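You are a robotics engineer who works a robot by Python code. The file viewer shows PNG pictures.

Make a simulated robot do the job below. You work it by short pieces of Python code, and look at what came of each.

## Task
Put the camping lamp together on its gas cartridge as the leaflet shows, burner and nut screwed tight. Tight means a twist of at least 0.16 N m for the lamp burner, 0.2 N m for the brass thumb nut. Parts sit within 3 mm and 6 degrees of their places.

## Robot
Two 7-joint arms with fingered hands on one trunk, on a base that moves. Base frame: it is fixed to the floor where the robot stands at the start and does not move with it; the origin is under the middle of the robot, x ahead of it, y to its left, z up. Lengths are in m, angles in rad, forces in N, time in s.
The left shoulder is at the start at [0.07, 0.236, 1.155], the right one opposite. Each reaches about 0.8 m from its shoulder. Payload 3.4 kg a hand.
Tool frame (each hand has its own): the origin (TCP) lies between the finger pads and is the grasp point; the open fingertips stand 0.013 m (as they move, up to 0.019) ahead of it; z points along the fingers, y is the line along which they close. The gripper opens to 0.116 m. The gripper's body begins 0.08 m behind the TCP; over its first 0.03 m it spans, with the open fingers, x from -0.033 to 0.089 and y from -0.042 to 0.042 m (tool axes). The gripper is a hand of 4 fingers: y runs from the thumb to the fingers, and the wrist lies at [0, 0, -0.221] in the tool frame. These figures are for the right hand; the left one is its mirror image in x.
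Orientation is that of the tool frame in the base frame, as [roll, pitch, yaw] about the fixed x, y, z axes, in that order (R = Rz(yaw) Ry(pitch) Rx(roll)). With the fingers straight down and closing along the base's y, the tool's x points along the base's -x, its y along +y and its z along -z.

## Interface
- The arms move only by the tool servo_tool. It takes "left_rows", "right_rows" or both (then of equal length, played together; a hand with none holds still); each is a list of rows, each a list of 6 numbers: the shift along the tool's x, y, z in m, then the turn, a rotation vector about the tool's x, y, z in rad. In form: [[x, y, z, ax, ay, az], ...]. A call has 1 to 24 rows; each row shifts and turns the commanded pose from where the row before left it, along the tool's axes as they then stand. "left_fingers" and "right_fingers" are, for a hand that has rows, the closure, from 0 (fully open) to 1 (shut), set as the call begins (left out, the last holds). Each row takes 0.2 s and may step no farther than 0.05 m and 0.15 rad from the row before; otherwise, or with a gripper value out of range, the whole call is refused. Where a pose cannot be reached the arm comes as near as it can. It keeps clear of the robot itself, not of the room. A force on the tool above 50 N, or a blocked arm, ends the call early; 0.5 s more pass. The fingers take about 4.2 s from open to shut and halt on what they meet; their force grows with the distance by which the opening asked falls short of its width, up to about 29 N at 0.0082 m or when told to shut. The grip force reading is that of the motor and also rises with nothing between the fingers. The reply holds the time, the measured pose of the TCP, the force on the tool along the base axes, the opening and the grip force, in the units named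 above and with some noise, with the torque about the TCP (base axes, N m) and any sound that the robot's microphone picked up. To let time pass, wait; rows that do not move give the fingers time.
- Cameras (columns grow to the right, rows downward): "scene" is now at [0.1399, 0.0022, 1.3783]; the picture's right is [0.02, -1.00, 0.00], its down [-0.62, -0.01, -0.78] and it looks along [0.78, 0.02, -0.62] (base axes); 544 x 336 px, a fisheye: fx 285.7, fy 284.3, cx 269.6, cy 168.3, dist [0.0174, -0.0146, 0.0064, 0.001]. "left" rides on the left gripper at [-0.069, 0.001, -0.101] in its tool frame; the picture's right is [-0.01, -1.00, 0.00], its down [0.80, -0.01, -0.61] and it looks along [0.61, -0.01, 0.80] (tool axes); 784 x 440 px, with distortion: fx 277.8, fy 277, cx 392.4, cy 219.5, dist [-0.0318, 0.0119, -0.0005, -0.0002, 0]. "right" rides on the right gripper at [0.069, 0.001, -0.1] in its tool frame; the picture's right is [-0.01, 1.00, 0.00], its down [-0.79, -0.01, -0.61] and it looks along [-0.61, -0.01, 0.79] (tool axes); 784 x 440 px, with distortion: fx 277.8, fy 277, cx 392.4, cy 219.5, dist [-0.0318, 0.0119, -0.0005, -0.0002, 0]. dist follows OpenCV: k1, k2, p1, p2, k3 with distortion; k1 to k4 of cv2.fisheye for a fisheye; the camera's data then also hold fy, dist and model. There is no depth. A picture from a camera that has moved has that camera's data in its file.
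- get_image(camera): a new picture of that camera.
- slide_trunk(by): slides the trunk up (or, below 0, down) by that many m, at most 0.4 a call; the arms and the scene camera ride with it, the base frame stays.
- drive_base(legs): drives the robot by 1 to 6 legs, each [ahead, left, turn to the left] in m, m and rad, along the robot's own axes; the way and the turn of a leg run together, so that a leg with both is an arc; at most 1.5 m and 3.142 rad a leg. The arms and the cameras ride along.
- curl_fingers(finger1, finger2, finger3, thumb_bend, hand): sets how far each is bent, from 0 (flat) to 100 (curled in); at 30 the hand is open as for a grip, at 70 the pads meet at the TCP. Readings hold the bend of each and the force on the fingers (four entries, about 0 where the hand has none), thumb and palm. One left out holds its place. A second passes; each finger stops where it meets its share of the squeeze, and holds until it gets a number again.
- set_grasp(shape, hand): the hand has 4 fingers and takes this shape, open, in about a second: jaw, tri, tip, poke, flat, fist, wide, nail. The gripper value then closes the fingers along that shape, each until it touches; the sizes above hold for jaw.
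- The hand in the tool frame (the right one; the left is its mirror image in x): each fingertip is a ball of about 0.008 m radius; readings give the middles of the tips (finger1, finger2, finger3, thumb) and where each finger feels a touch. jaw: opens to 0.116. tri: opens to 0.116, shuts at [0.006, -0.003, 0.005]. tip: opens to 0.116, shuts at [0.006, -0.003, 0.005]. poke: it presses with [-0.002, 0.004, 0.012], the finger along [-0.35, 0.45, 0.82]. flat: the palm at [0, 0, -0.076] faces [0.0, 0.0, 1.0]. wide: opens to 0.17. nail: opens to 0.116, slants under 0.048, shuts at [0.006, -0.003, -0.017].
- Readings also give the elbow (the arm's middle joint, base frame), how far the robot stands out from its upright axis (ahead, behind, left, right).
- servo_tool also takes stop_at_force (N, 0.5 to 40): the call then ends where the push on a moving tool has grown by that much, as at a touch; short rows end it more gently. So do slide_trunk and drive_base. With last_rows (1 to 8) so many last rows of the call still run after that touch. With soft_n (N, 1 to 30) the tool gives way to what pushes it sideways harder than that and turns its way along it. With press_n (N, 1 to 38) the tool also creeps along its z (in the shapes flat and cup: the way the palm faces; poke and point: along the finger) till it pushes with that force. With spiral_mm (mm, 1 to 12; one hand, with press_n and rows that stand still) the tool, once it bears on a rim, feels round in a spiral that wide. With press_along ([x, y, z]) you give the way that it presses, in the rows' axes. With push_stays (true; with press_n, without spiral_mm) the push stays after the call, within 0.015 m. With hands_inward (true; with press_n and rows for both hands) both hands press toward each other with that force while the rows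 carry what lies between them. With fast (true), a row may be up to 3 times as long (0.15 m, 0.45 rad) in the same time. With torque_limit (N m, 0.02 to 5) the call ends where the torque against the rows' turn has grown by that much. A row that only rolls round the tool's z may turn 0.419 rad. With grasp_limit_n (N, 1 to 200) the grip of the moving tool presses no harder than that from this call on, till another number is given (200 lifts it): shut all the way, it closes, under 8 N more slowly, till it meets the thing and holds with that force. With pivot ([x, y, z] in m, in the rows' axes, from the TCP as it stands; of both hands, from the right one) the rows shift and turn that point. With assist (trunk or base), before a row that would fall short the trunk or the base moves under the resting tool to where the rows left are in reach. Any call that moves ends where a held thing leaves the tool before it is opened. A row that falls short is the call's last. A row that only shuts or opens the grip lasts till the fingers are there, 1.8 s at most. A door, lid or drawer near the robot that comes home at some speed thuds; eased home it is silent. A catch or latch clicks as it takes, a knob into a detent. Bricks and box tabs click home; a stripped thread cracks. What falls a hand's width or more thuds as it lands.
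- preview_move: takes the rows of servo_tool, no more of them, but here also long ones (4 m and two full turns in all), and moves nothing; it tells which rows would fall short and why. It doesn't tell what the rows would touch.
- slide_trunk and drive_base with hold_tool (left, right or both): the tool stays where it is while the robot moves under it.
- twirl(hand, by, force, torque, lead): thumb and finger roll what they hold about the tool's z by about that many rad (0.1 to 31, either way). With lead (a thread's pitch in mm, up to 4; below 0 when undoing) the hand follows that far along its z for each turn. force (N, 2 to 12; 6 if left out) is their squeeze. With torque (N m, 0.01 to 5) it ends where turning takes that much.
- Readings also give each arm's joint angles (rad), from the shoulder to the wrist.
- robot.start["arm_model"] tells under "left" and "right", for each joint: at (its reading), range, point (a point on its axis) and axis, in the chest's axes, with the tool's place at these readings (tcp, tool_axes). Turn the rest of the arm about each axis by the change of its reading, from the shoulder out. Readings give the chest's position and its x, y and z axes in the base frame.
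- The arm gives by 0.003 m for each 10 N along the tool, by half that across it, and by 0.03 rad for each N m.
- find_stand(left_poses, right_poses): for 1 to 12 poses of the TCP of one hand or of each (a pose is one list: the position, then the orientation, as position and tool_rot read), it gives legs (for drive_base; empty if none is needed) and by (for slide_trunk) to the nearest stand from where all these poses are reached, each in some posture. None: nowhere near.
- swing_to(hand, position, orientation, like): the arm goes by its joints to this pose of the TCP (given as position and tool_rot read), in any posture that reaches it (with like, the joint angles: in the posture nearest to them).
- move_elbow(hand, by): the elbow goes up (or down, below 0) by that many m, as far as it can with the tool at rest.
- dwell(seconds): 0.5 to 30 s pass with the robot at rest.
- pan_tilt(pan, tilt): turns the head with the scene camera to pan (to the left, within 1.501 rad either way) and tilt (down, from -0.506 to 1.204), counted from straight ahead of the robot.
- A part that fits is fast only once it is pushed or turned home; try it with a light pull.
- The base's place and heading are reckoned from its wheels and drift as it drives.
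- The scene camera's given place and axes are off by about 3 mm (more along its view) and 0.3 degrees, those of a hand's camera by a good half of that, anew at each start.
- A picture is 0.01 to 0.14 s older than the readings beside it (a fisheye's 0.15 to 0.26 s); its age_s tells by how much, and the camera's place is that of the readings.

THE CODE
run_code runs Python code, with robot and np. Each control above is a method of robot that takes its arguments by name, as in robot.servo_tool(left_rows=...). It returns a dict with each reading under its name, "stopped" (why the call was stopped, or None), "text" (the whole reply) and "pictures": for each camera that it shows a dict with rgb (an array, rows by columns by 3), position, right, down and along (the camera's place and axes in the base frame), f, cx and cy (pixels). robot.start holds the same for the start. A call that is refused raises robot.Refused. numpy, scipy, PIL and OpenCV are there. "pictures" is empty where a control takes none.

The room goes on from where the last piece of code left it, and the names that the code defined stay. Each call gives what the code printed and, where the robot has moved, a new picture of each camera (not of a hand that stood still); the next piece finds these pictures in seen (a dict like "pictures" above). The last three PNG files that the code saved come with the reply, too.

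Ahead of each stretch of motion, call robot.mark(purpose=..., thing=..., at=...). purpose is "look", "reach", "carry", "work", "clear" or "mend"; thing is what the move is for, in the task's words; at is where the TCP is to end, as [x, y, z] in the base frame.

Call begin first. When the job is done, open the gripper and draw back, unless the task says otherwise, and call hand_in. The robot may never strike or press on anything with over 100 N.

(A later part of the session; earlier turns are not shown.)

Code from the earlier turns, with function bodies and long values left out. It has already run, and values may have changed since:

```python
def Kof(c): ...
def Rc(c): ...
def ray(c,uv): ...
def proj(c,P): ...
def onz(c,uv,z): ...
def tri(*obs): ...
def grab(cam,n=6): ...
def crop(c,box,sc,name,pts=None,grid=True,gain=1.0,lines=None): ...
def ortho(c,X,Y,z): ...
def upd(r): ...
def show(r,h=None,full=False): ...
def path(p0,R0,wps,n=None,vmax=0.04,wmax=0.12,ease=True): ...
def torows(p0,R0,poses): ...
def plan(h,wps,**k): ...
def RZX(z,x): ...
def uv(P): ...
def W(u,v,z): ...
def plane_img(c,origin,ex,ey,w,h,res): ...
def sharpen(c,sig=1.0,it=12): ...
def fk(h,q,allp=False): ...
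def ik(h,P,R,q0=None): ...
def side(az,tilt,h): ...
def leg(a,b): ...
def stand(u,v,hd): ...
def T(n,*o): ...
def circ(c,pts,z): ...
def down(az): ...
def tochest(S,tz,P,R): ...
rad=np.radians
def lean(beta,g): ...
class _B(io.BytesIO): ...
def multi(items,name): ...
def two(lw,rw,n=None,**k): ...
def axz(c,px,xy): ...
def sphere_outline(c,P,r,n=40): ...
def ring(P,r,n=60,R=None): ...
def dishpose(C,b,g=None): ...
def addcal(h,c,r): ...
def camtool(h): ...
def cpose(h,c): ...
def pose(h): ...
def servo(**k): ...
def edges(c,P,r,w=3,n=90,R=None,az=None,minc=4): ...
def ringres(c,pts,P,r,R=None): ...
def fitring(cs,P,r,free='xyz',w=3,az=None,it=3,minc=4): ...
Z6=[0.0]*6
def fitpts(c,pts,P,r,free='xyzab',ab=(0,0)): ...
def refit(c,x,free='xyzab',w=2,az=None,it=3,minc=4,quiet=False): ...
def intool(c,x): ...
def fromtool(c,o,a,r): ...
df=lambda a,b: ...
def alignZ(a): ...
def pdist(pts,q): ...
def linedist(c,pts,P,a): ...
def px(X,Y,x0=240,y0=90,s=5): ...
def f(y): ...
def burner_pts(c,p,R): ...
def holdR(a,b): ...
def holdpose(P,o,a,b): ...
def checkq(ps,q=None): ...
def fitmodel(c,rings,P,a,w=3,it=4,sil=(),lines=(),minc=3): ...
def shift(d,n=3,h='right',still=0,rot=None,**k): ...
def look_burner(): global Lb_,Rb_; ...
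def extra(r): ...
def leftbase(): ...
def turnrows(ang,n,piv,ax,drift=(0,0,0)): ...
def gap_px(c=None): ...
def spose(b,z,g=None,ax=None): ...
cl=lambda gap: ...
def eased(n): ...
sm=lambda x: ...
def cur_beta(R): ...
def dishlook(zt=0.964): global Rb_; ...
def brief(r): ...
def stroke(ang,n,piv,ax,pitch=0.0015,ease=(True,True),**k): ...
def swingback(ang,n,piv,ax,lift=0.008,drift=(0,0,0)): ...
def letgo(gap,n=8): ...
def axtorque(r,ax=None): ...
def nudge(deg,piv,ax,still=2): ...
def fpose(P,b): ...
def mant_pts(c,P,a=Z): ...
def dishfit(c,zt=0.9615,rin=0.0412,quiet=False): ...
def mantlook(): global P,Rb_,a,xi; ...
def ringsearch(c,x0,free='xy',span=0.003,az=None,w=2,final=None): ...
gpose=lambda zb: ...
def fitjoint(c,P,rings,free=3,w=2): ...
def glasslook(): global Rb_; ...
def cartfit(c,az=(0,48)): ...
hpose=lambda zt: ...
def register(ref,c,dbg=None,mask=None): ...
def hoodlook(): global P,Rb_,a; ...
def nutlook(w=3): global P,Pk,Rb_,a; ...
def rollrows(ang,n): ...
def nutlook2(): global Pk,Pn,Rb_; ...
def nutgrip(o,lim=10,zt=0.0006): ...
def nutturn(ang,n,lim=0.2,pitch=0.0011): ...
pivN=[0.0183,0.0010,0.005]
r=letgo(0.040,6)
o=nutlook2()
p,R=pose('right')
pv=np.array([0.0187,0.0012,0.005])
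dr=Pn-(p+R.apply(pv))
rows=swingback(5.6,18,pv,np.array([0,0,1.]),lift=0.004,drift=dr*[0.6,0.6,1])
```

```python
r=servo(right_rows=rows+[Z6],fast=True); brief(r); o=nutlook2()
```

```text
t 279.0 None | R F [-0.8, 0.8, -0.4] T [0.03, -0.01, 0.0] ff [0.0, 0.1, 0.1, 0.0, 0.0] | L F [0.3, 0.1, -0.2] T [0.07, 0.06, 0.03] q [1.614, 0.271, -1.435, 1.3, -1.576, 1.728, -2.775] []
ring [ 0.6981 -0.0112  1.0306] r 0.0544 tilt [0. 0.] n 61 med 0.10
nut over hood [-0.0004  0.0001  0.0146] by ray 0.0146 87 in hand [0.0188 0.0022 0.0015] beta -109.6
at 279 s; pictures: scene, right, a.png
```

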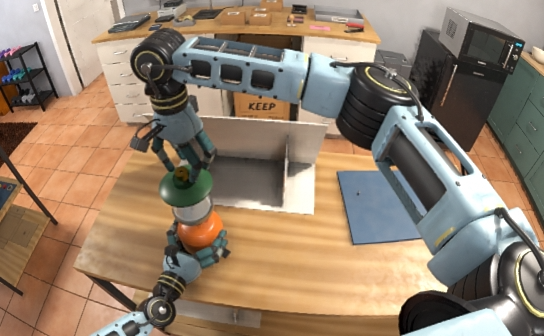

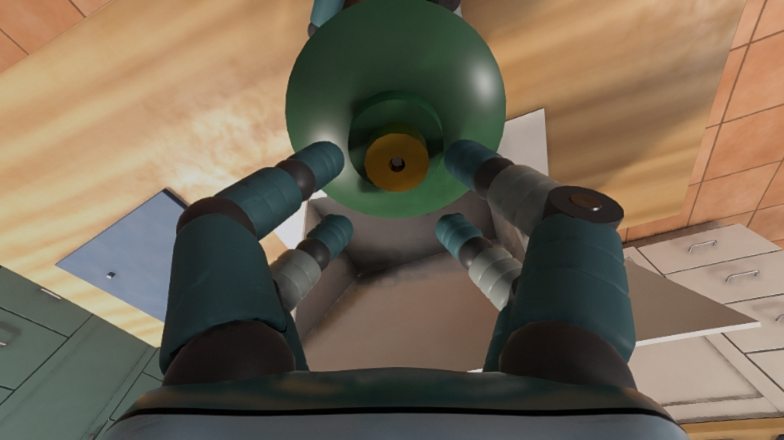

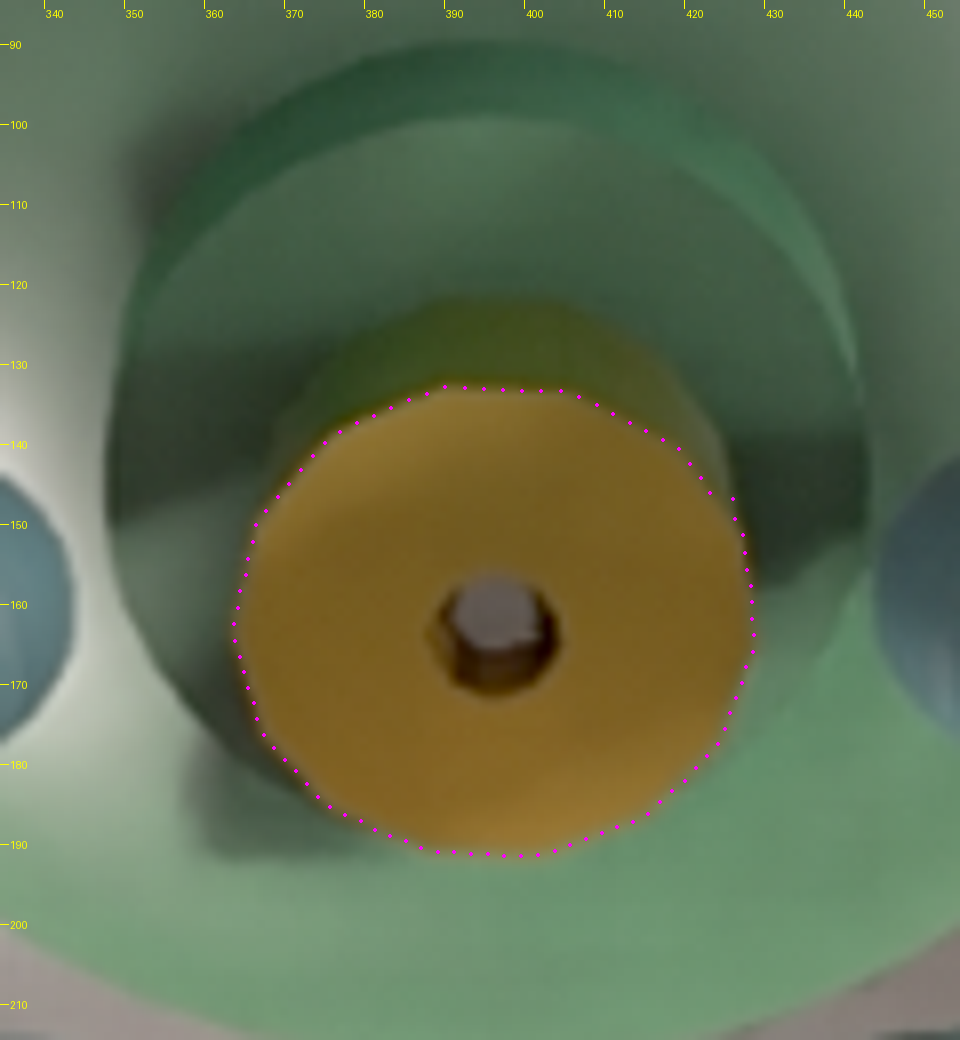

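```python
o=nutgrip(o,lim=16,zt=0.0008); r,o=nutturn(2.8,20)
```

```text
t 281.2 None | R F [0.1, -0.55, 0.0] T [0.02, 0.05, 0.03] ff [14.8, 0.0, 0.0, 0.1, 15.0] | L F [0.18, -0.11, 0.01] T [0.06, 0.05, 0.02] q [1.613, 0.271, -1.435, 1.302, -1.578, 1.726, -2.773] []
16.7
ring [ 0.6993 -0.0103  1.031 ] r 0.0544 tilt [0. 0.] n 55 med 0.10
nut over hood [-0.0005  0.0001  0.0144] by ray 0.0145 71 in hand [0.0185 0.0018 0.0005] beta -109.6
t 285.7 None | R F [1.8, 2.0, 0.2] T [0.0, -0.05, 0.0] ff [15.7, 0.1, 0.1, 0.0, 13.8] | L F [-1.0, -0.6, -0.4] T [0.05, 0.01, -0.03] q [1.611, 0.243, -1.433, 1.374, -1.567, 1.728, 0.122] []
torque [0.039, -0.035] 16.3
[]
ring [ 0.6991 -0.008   1.03  ] r 0.0544 tilt [0. 0.] n 59 med 0.12
nut over hood [-0.0005  0.0001  0.014 ] by ray 0.0135 76 in hand [0.0185 0.0022 0.0008] beta 90.3
at 286 s; pictures: scene, right, a.png
```

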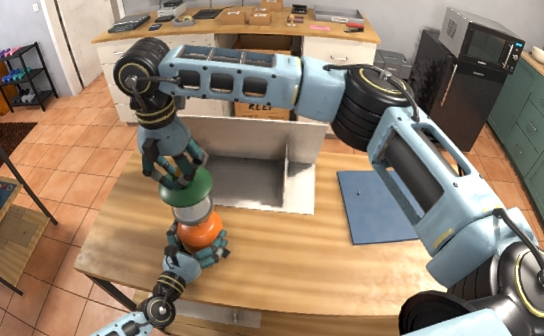

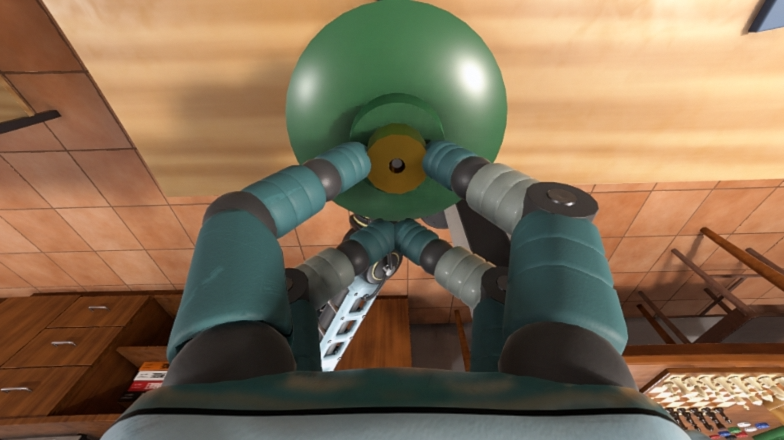

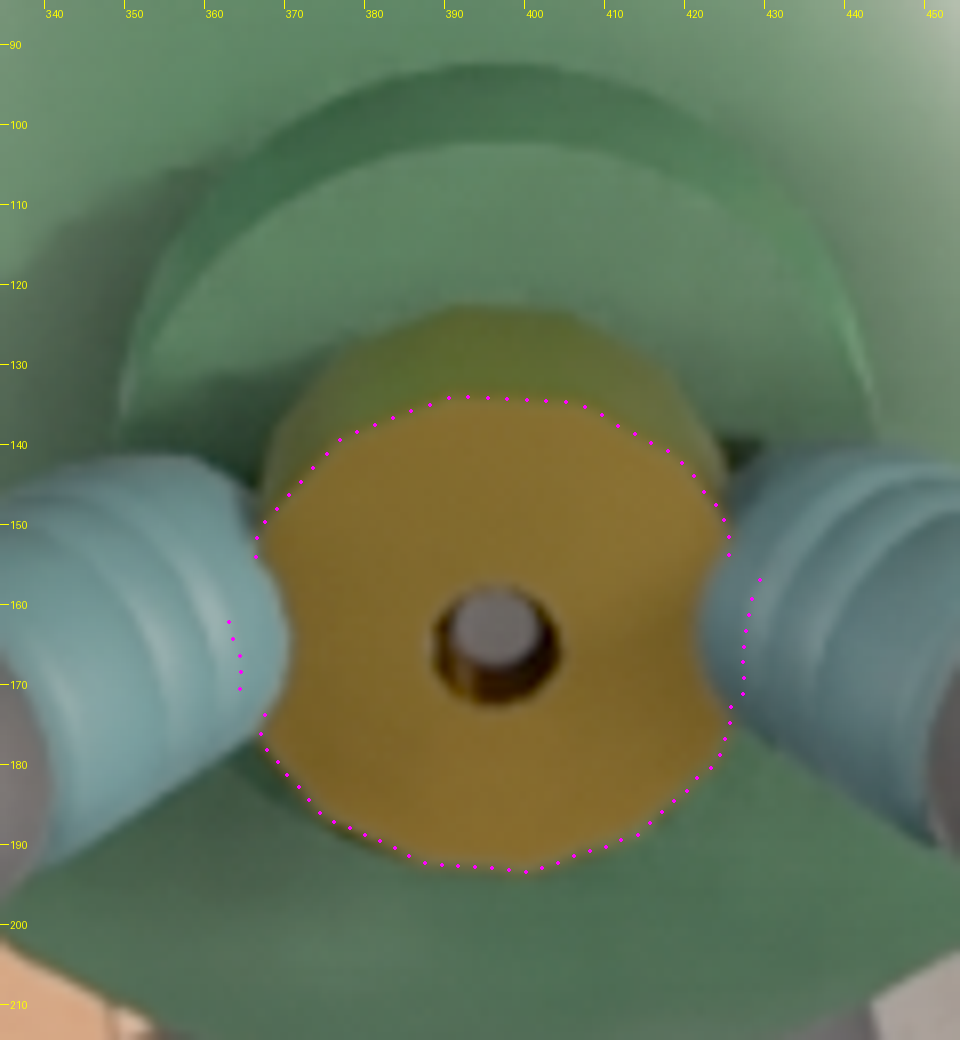

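```python
r,o=nutturn(2.8,20)
```

```text
t 291.0 None | R F [-0.3, 1.5, -2.9] T [0.11, 0.08, 0.03] ff [14.0, 0.0, 0.1, 0.1, 13.8] | L F [-0.2, -0.3, -0.3] T [0.04, 0.12, -0.08] q [1.62, 0.227, -1.442, 1.246, -1.583, 1.719, 2.808] []
torque [0.02, -0.082] 15.4
[]
ring [ 0.6988 -0.0103  1.0308] r 0.0544 tilt [0. 0.] n 56 med 0.11
nut over hood [-0.0003  0.      0.0134] by ray 0.0139 71 in hand [0.0188 0.0016 0.0016] beta -70.2
at 291 s; pictures: scene, right, a.png
```

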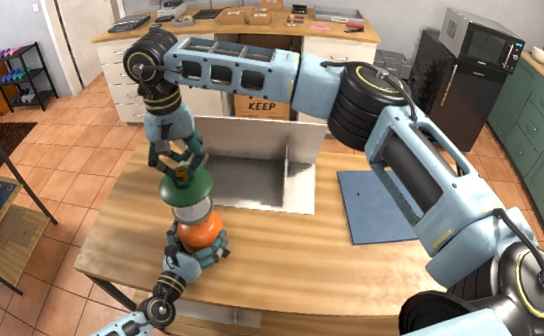

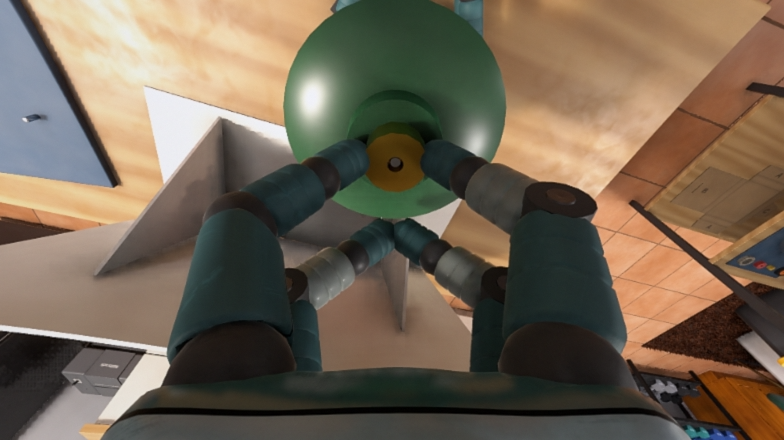

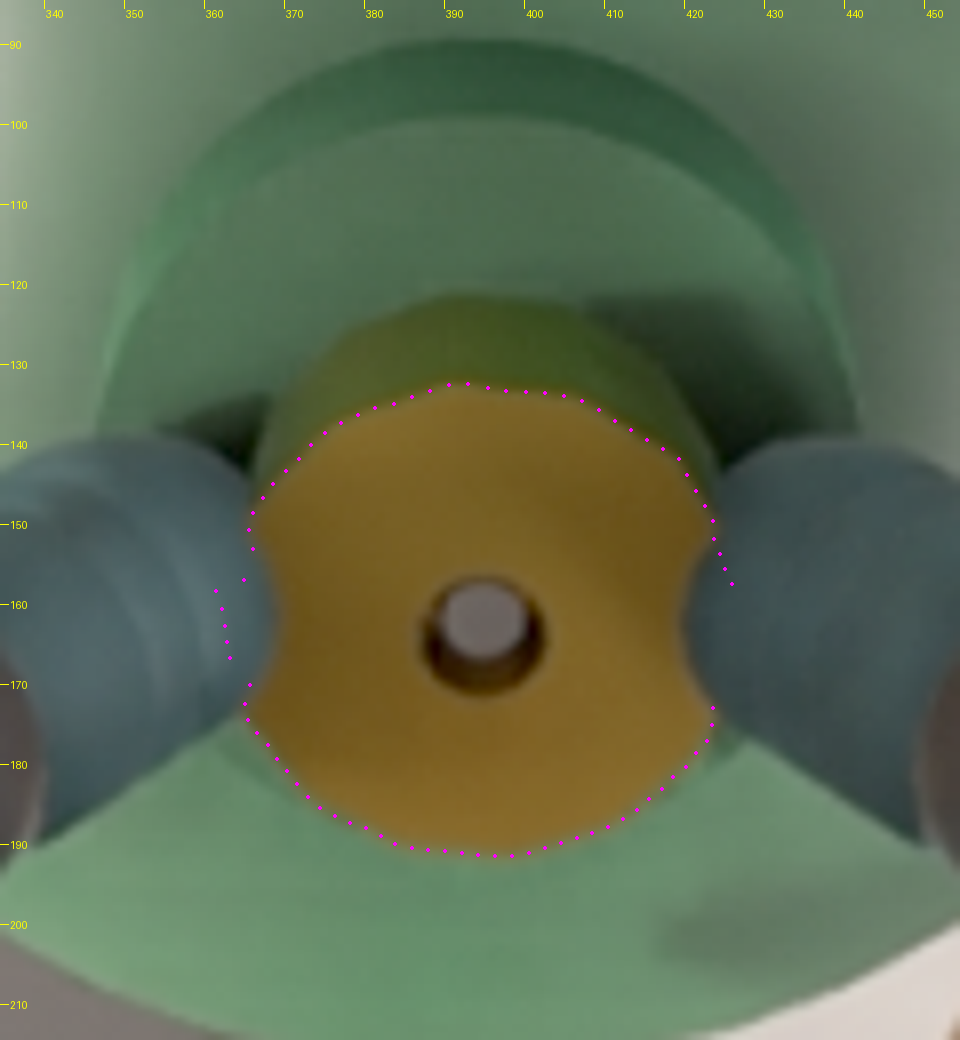

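```python
r=letgo(0.040,6); assert max(r['right_finger forces'])<0.5
o=nutlook2(); p,R=pose('right'); pv=np.array([0.0187,0.0012,0.005]); dr=Pn-(p+R.apply(pv)); dr[2]=Pn[2]-0.004-(p+R.apply(pv))[2]
print(dr); assert np.linalg.norm(dr)<0.004
rows=swingback(5.6,18,pv,np.array([0,0,1.]),lift=0.004,drift=dr*[0.6,0.6,1])
t_=robot.preview_move(right_rows=rows)['text']; assert t_.startswith('every row is in reach'), t_
r=servo(right_rows=rows+[Z6],fast=True); brief(r); o=nutlook2()
```

```text
open 293.6 0.0401 [0.1, 0.0, 0.1, 0.0, 0.0, 0.0] [-0.04, 0.04, -1.18] [-0.01, 0.01, -0.01]
ring [ 0.698  -0.0109  1.03  ] r 0.0544 tilt [0. 0.] n 61 med 0.10
nut over hood [-0.0002 -0.0001  0.0136] by ray 0.0138 89 in hand [0.019  0.0017 0.0039] beta -70.3
[-0.0002 -0.0005 -0.0029]
t 297.8 None | R F [-0.8, 0.8, -0.9] T [0.01, 0.0, -0.01] ff [0.0, 0.0, 0.0, 0.0, 0.0] | L F [-0.7, -0.1, -0.3] T [0.05, 0.1, -0.02] q [1.609, 0.272, -1.435, 1.306, -1.576, 1.723, -2.773] []
ring [ 0.6981 -0.011   1.0303] r 0.0544 tilt [0. 0.] n 60 med 0.10
nut over hood [-0.0004  0.      0.0138] by ray 0.0138 86 in hand [0.0168 0.0021 0.0001] beta -109.5
at 298 s; pictures: scene, right, a.png
```

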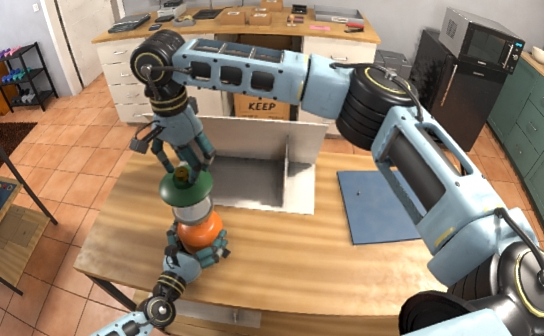

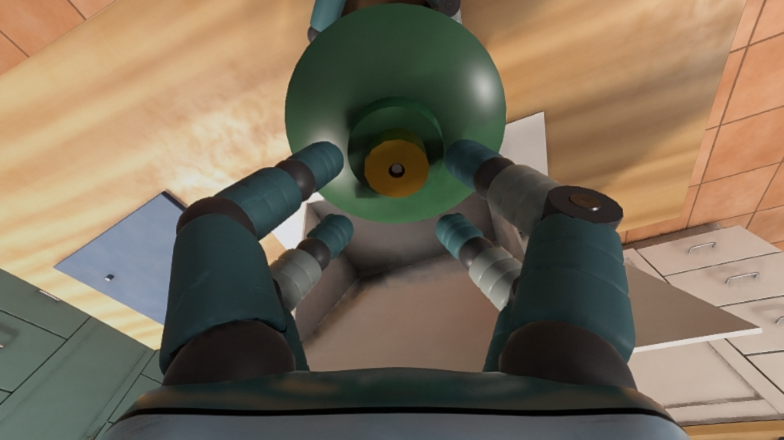

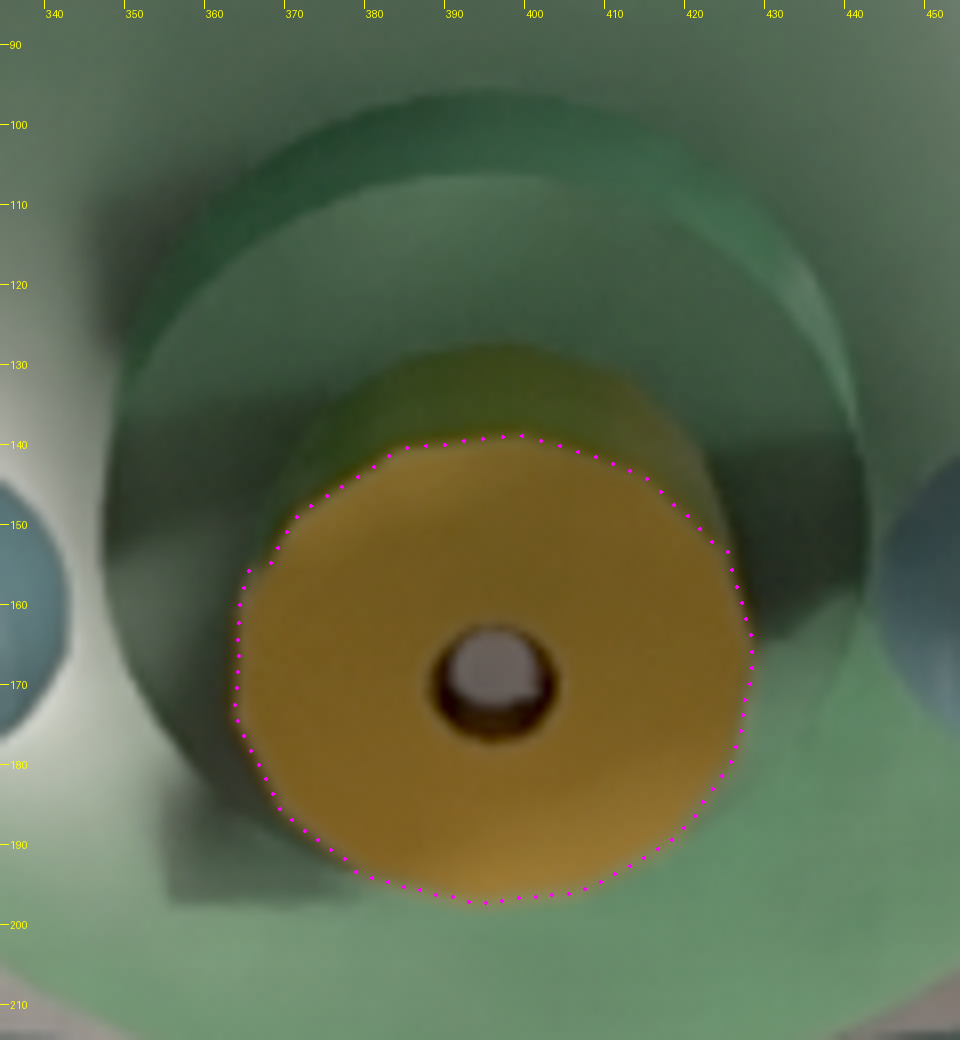

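```python
o=nutgrip(o,lim=20,zt=0.0012)
print(o)
```

```text
t 299.2 None | R F [0.05, -0.27, 0.31] T [0.03, 0.01, 0.04] ff [20.4, 0.0, 0.0, 0.1, 19.8] | L F [0.04, 0.09, -0.02] T [0.06, 0.03, 0.0] q [1.609, 0.272, -1.435, 1.302, -1.578, 1.723, -2.775] []
19.9
ring [ 0.6984 -0.0109  1.0302] r 0.0544 tilt [0. 0.] n 54 med 0.10
nut over hood [-0.0006  0.0001  0.0135] by ray 0.0136 69 in hand [0.0179 0.0016 0.0001] beta -109.7
[0.0179 0.0016 0.0001]
at 299 s; pictures: scene, right, a.png
```

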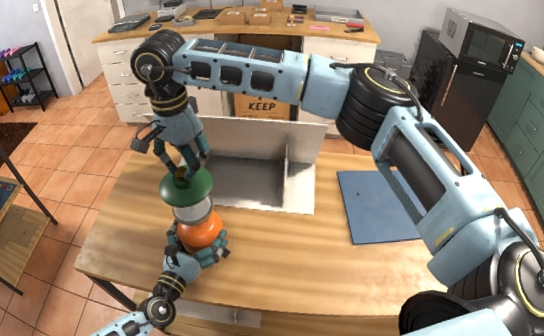

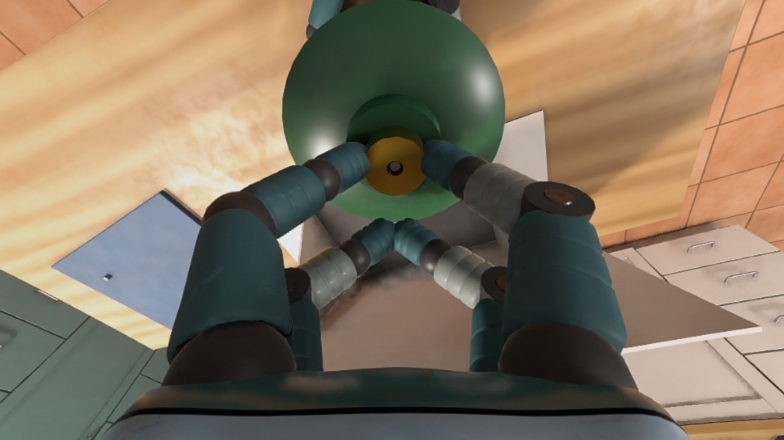

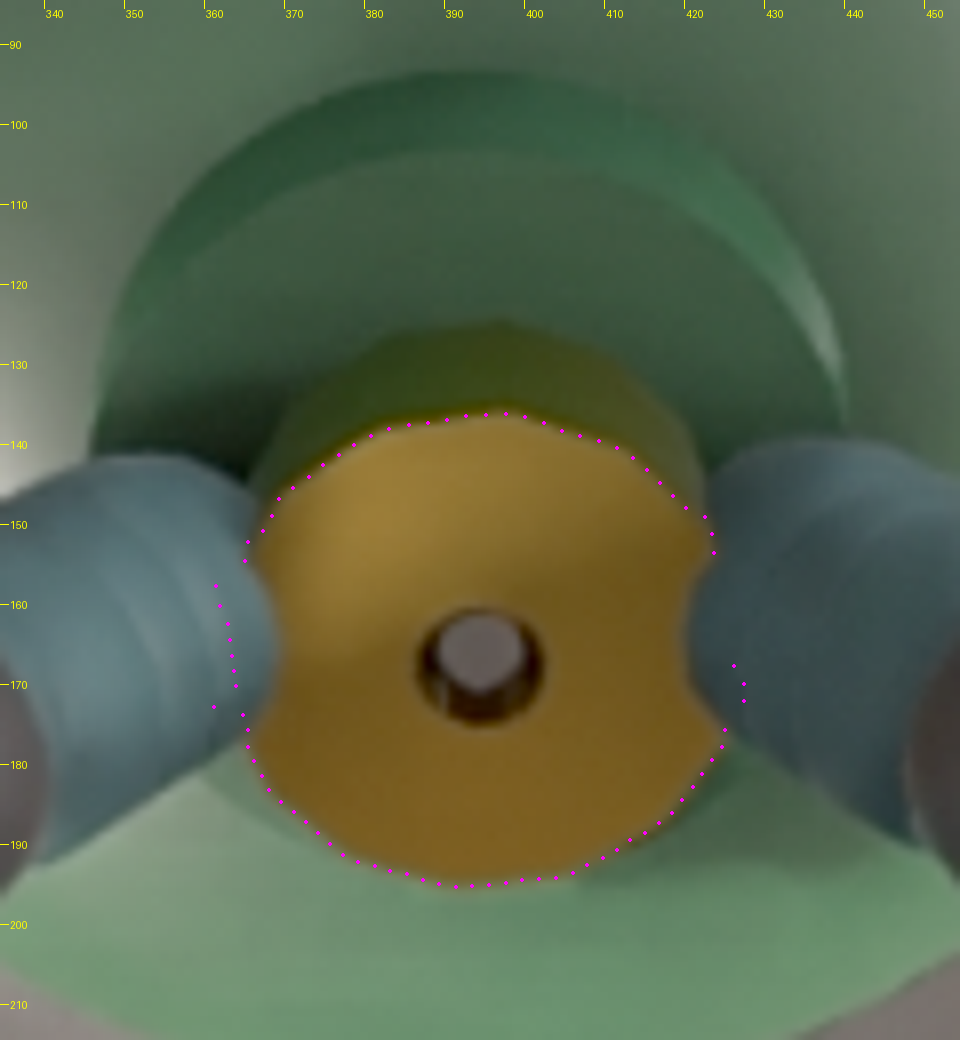

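```python
print(pivN); pivN=[0.0182,0.0016,pivN[2]]
r,o=nutturn(2.1,20,lim=0.2,pitch=0.0)
```

```text
[0.0183, 0.001, 0.005]
t 303.8 None | R F [0.8, 1.7, -0.9] T [0.03, -0.06, 0.03] ff [23.3, 0.0, 0.1, 0.0, 18.0] | L F [-0.3, -2.4, 0.1] T [0.11, 0.09, -0.04] q [1.604, 0.283, -1.428, 1.419, -1.567, 1.731, -0.572] []
torque [0.058, -0.049] 20.2
[]
ring [ 0.6987 -0.0073  1.0309] r 0.0544 tilt [0. 0.] n 54 med 0.12
nut over hood [-0.0007 -0.0003  0.0136] by ray 0.0127 75 in hand [0.0176 0.002  0.0001] beta 130.3
at 304 s; pictures: scene, right, a.png
```

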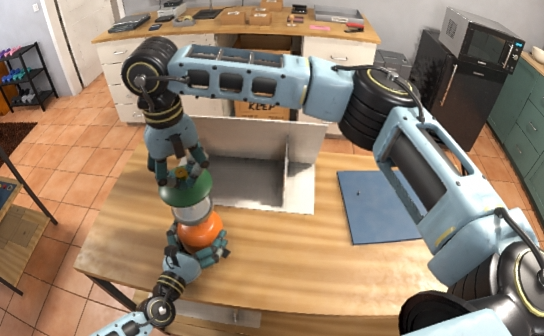

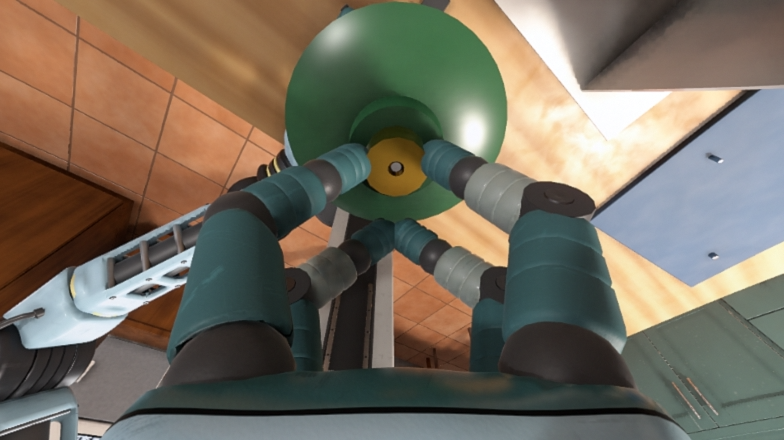

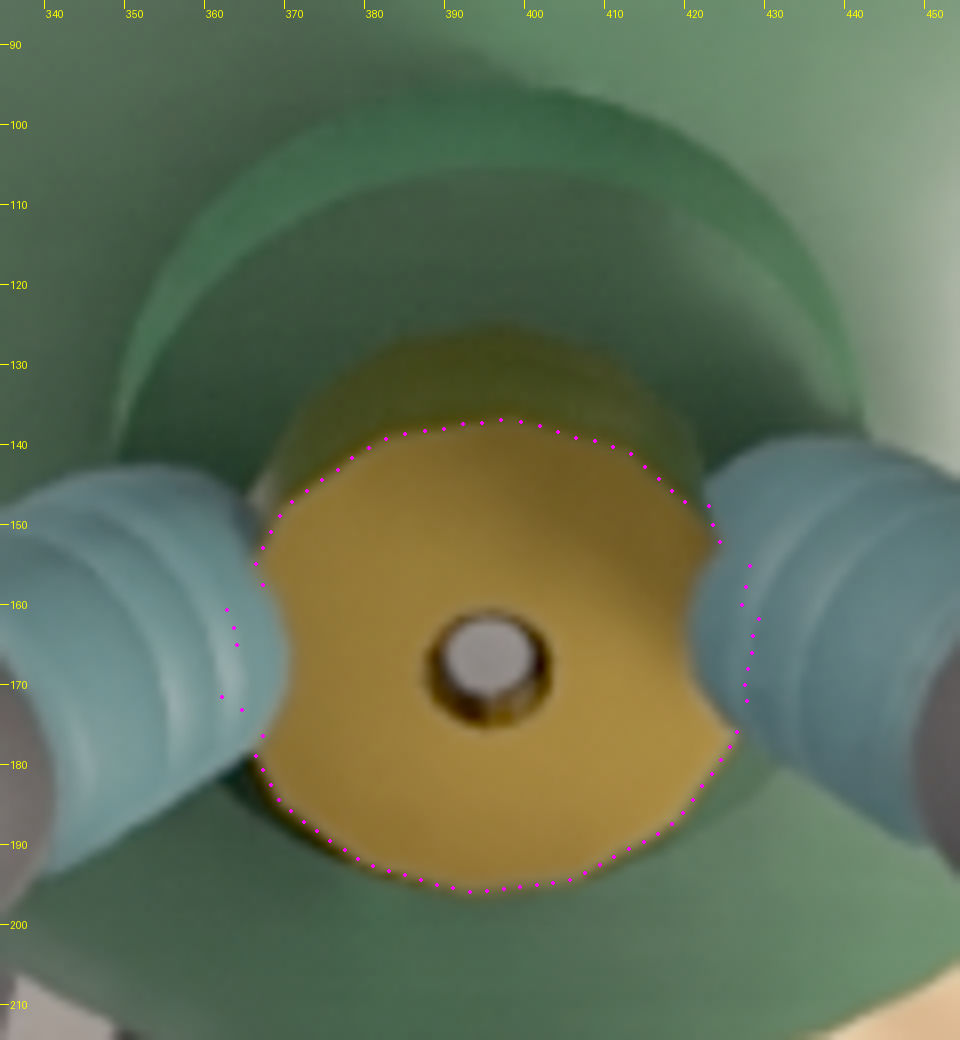

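```python
r,o=nutturn(0.7,12,lim=0.25,pitch=0.0)
```

```text
t 306.6 None | R F [1.7, 2.8, 0.0] T [-0.02, -0.05, 0.09] ff [23.4, 0.0, 0.0, 0.1, 19.2] | L F [-1.8, -2.2, -0.2] T [0.1, -0.05, -0.14] q [1.606, 0.241, -1.431, 1.37, -1.569, 1.728, 0.115] []
torque [0.13, -0.154] 20.2
[]
ring [ 0.7005 -0.0091  1.0307] r 0.0544 tilt [0. 0.] n 57 med 0.19
nut over hood [-0.0005 -0.0002  0.0134] by ray 0.0134 69 in hand [0.0178 0.002  0.0002] beta 90.4
at 307 s; pictures: scene, right, a.png
```

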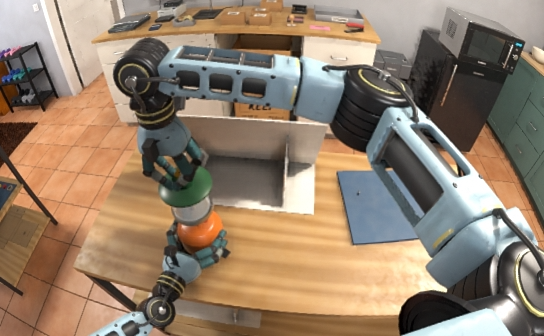

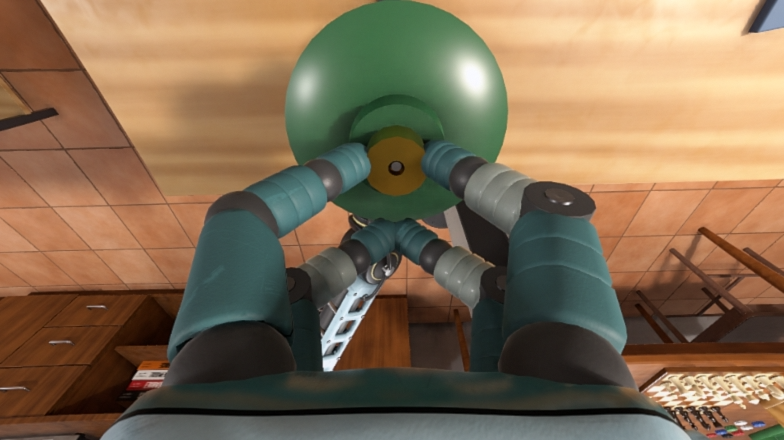

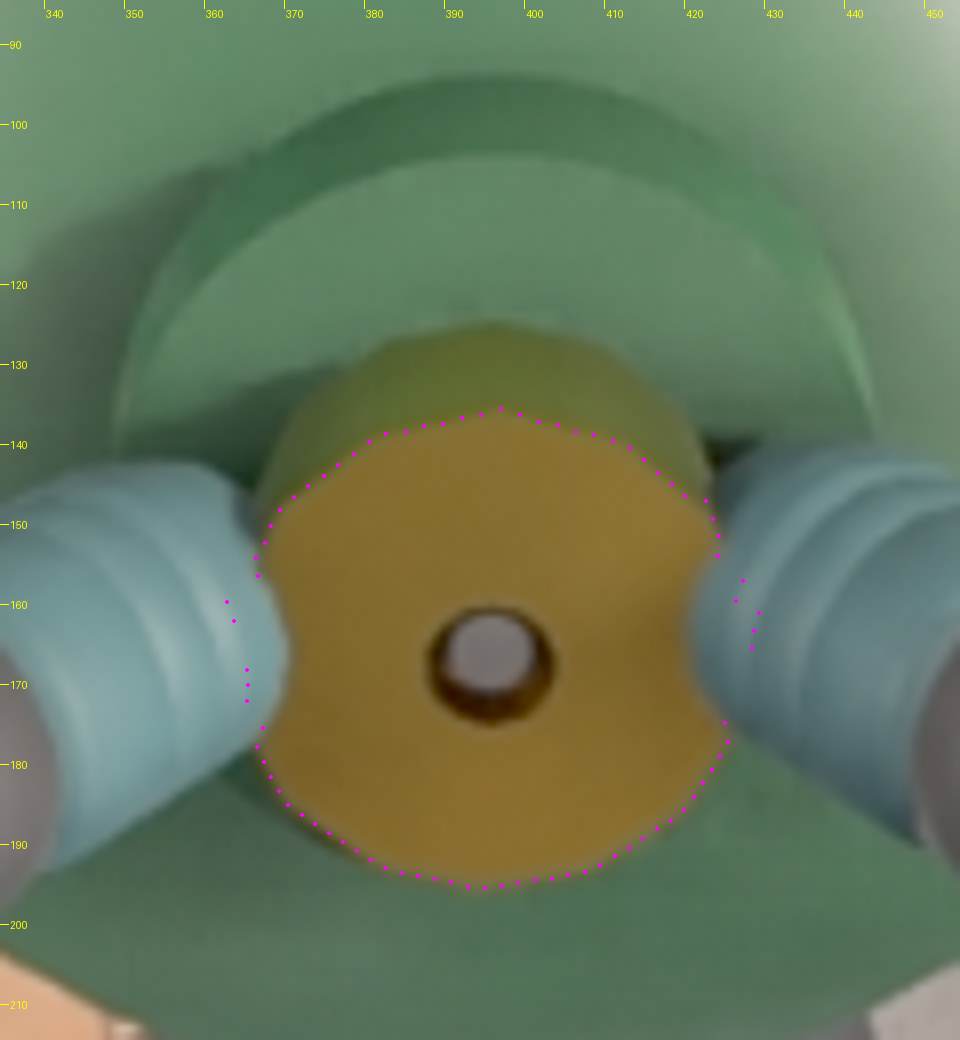

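```python
zz=np.array([0,0,1.])
r,tq=nudge(8.0,pivN,zz,still=3); o=nutlook2()
```

```text
beta 82.4 torque [0.156, -0.144] [0.0, -0.05, 0.11] [2.71, 2.26, 0.04] [24.8, 0.0, 0.0, 0.0, 18.8] []
ring [ 0.6981 -0.0093  1.0314] r 0.0544 tilt [0. 0.] n 55 med 0.10
nut over hood [-0.0006 -0.      0.0134] by ray 0.0133 67 in hand [0.0177 0.0019 0.0003] beta 82.4
at 308 s; pictures: scene, right, a.png
```

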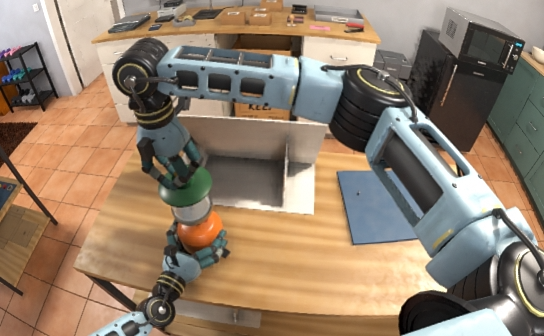

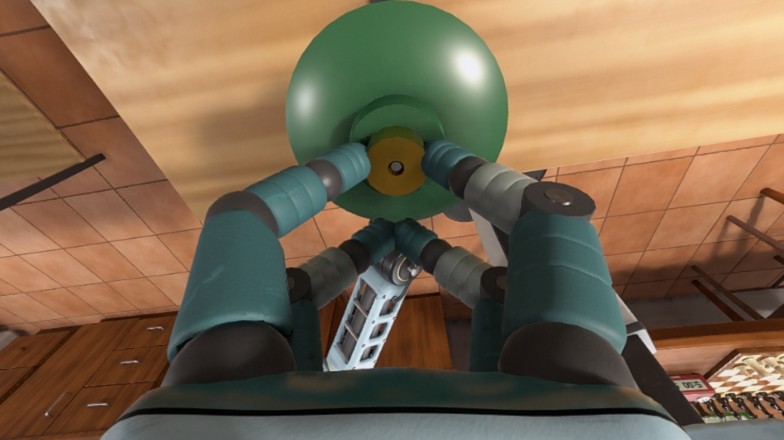

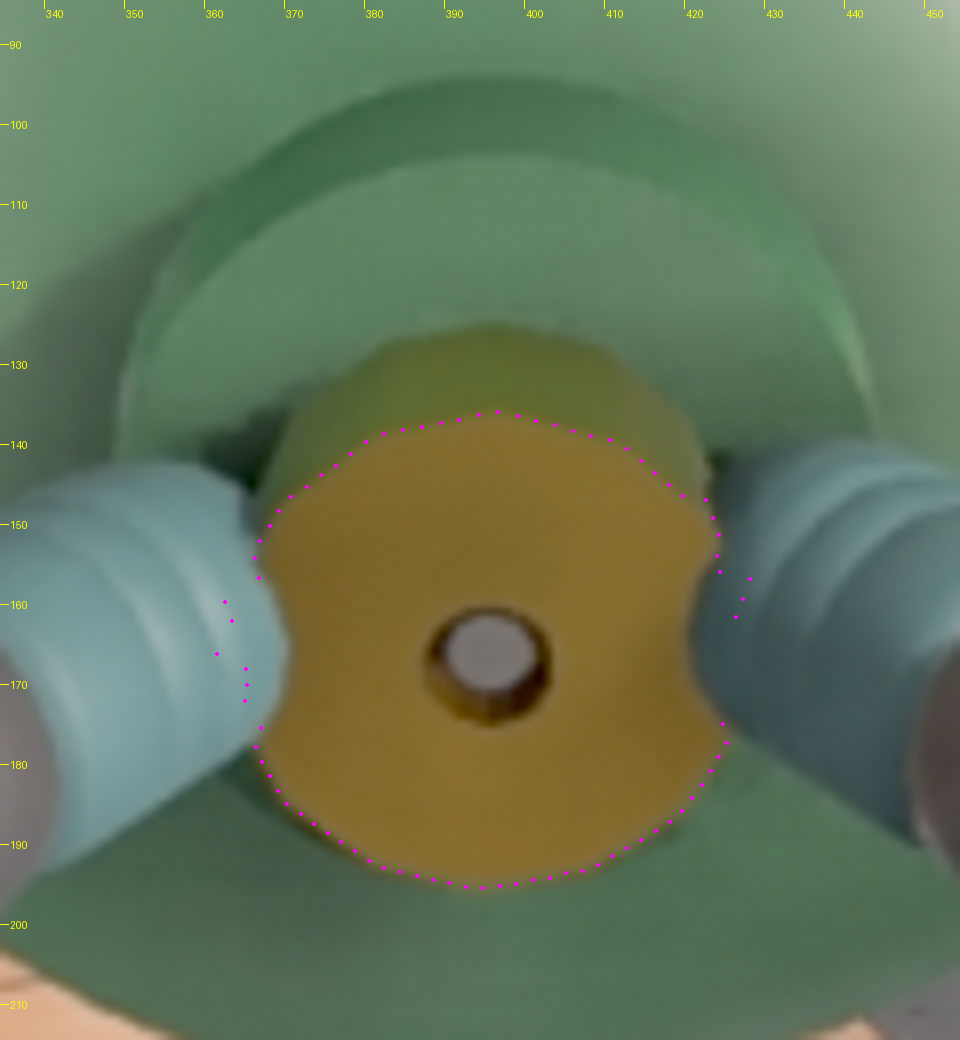

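```python
def turnon(deg,n,still=3,lim=0.25):
    rows=rollrows(rad(deg),n)+[Z6]*still
    r=servo(right_rows=rows,pivot=[float(v) for v in pivN],torque_limit=lim); brief(r); print('torque',axtorque(r),'beta %.1f'%cur_beta(pose('right')[1])); extra(r); return r
r=turnon(24,8); o=nutlook2()
```

```text
t 311.4 None | R F [2.74, 1.94, 0.02] T [0.0, -0.03, 0.18] ff [24.4, 0.1, 0.0, 0.0, 20.1] | L F [-2.18, -2.2, -0.11] T [0.07, -0.08, -0.13] q [1.609, 0.204, -1.433, 1.307, -1.573, 1.724, 0.646] []
torque [0.207, -0.145] beta 58.5
[]
ring [ 0.6995 -0.0088  1.0308] r 0.0544 tilt [0. 0.] n 55 med 0.11
nut over hood [-0.0007  0.0001  0.0134] by ray 0.0137 69 in hand [0.0179 0.0019 0.0002] beta 58.5
at 311 s; pictures: scene, right, a.png
```

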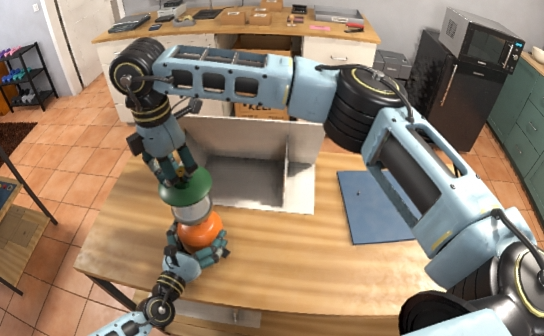

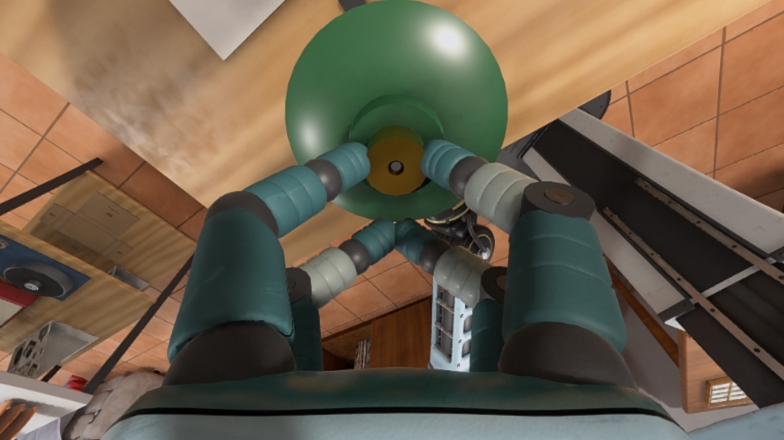

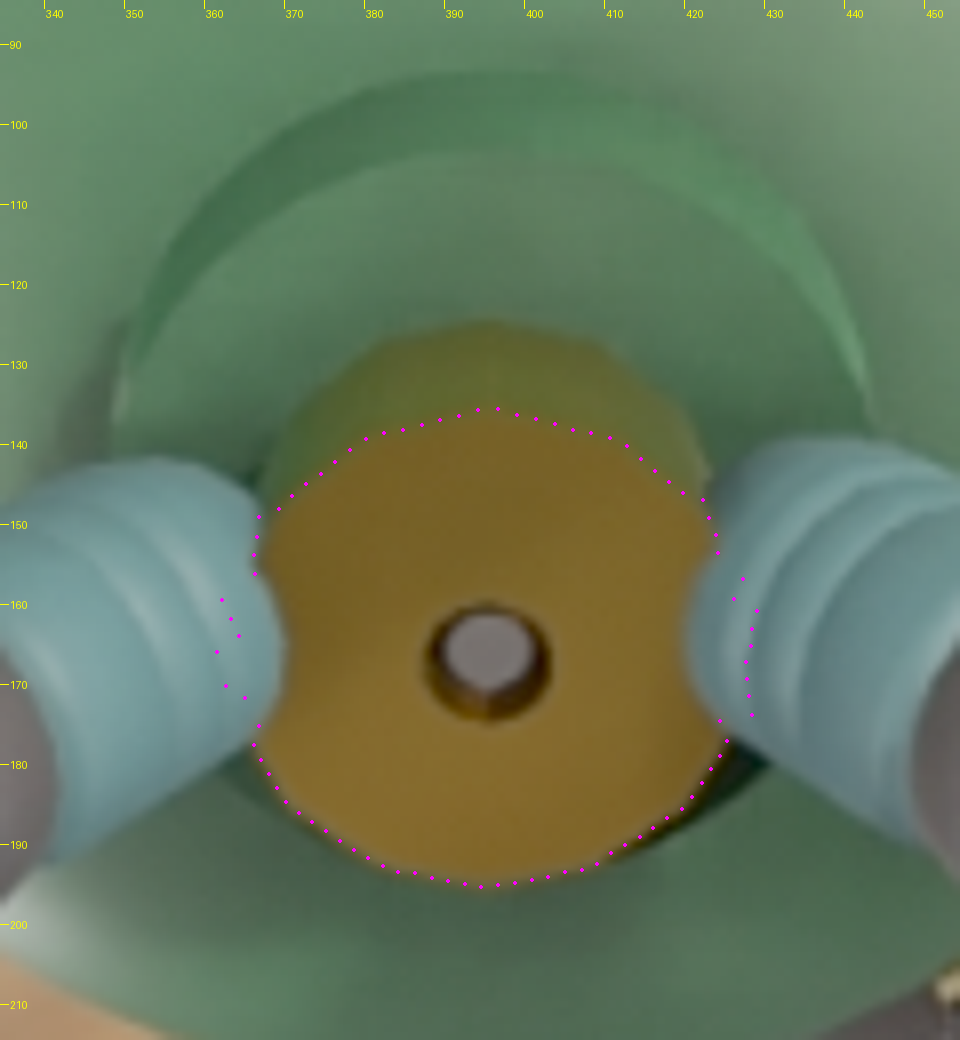

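```python
r=turnon(30,9); o=nutlook2()
g=robot.get_image(camera='left'); print([k for k in g.keys()])
```

```text
t 314.8 None | R F [4.7, 3.25, 1.3] T [0.04, -0.03, 0.12] ff [21.1, 0.1, 0.1, 0.0, 17.7] | L F [-4.16, -2.51, 0.53] T [0.16, -0.3, -0.05] q [1.614, 0.176, -1.438, 1.246, -1.58, 1.724, 1.141] []
torque [0.124, -0.065] beta 28.3
[]
ring [ 0.6976 -0.0106  1.0317] r 0.0544 tilt [0. 0.] n 54 med 0.16
nut over hood [-0.0013 -0.0004  0.0133] by ray 0.0157 65 in hand [0.0146 0.0011 0.0001] beta 28.3
['stopped', 'text', 'taken', 'pictures']
at 315 s; pictures: scene, right, left, a.png
```

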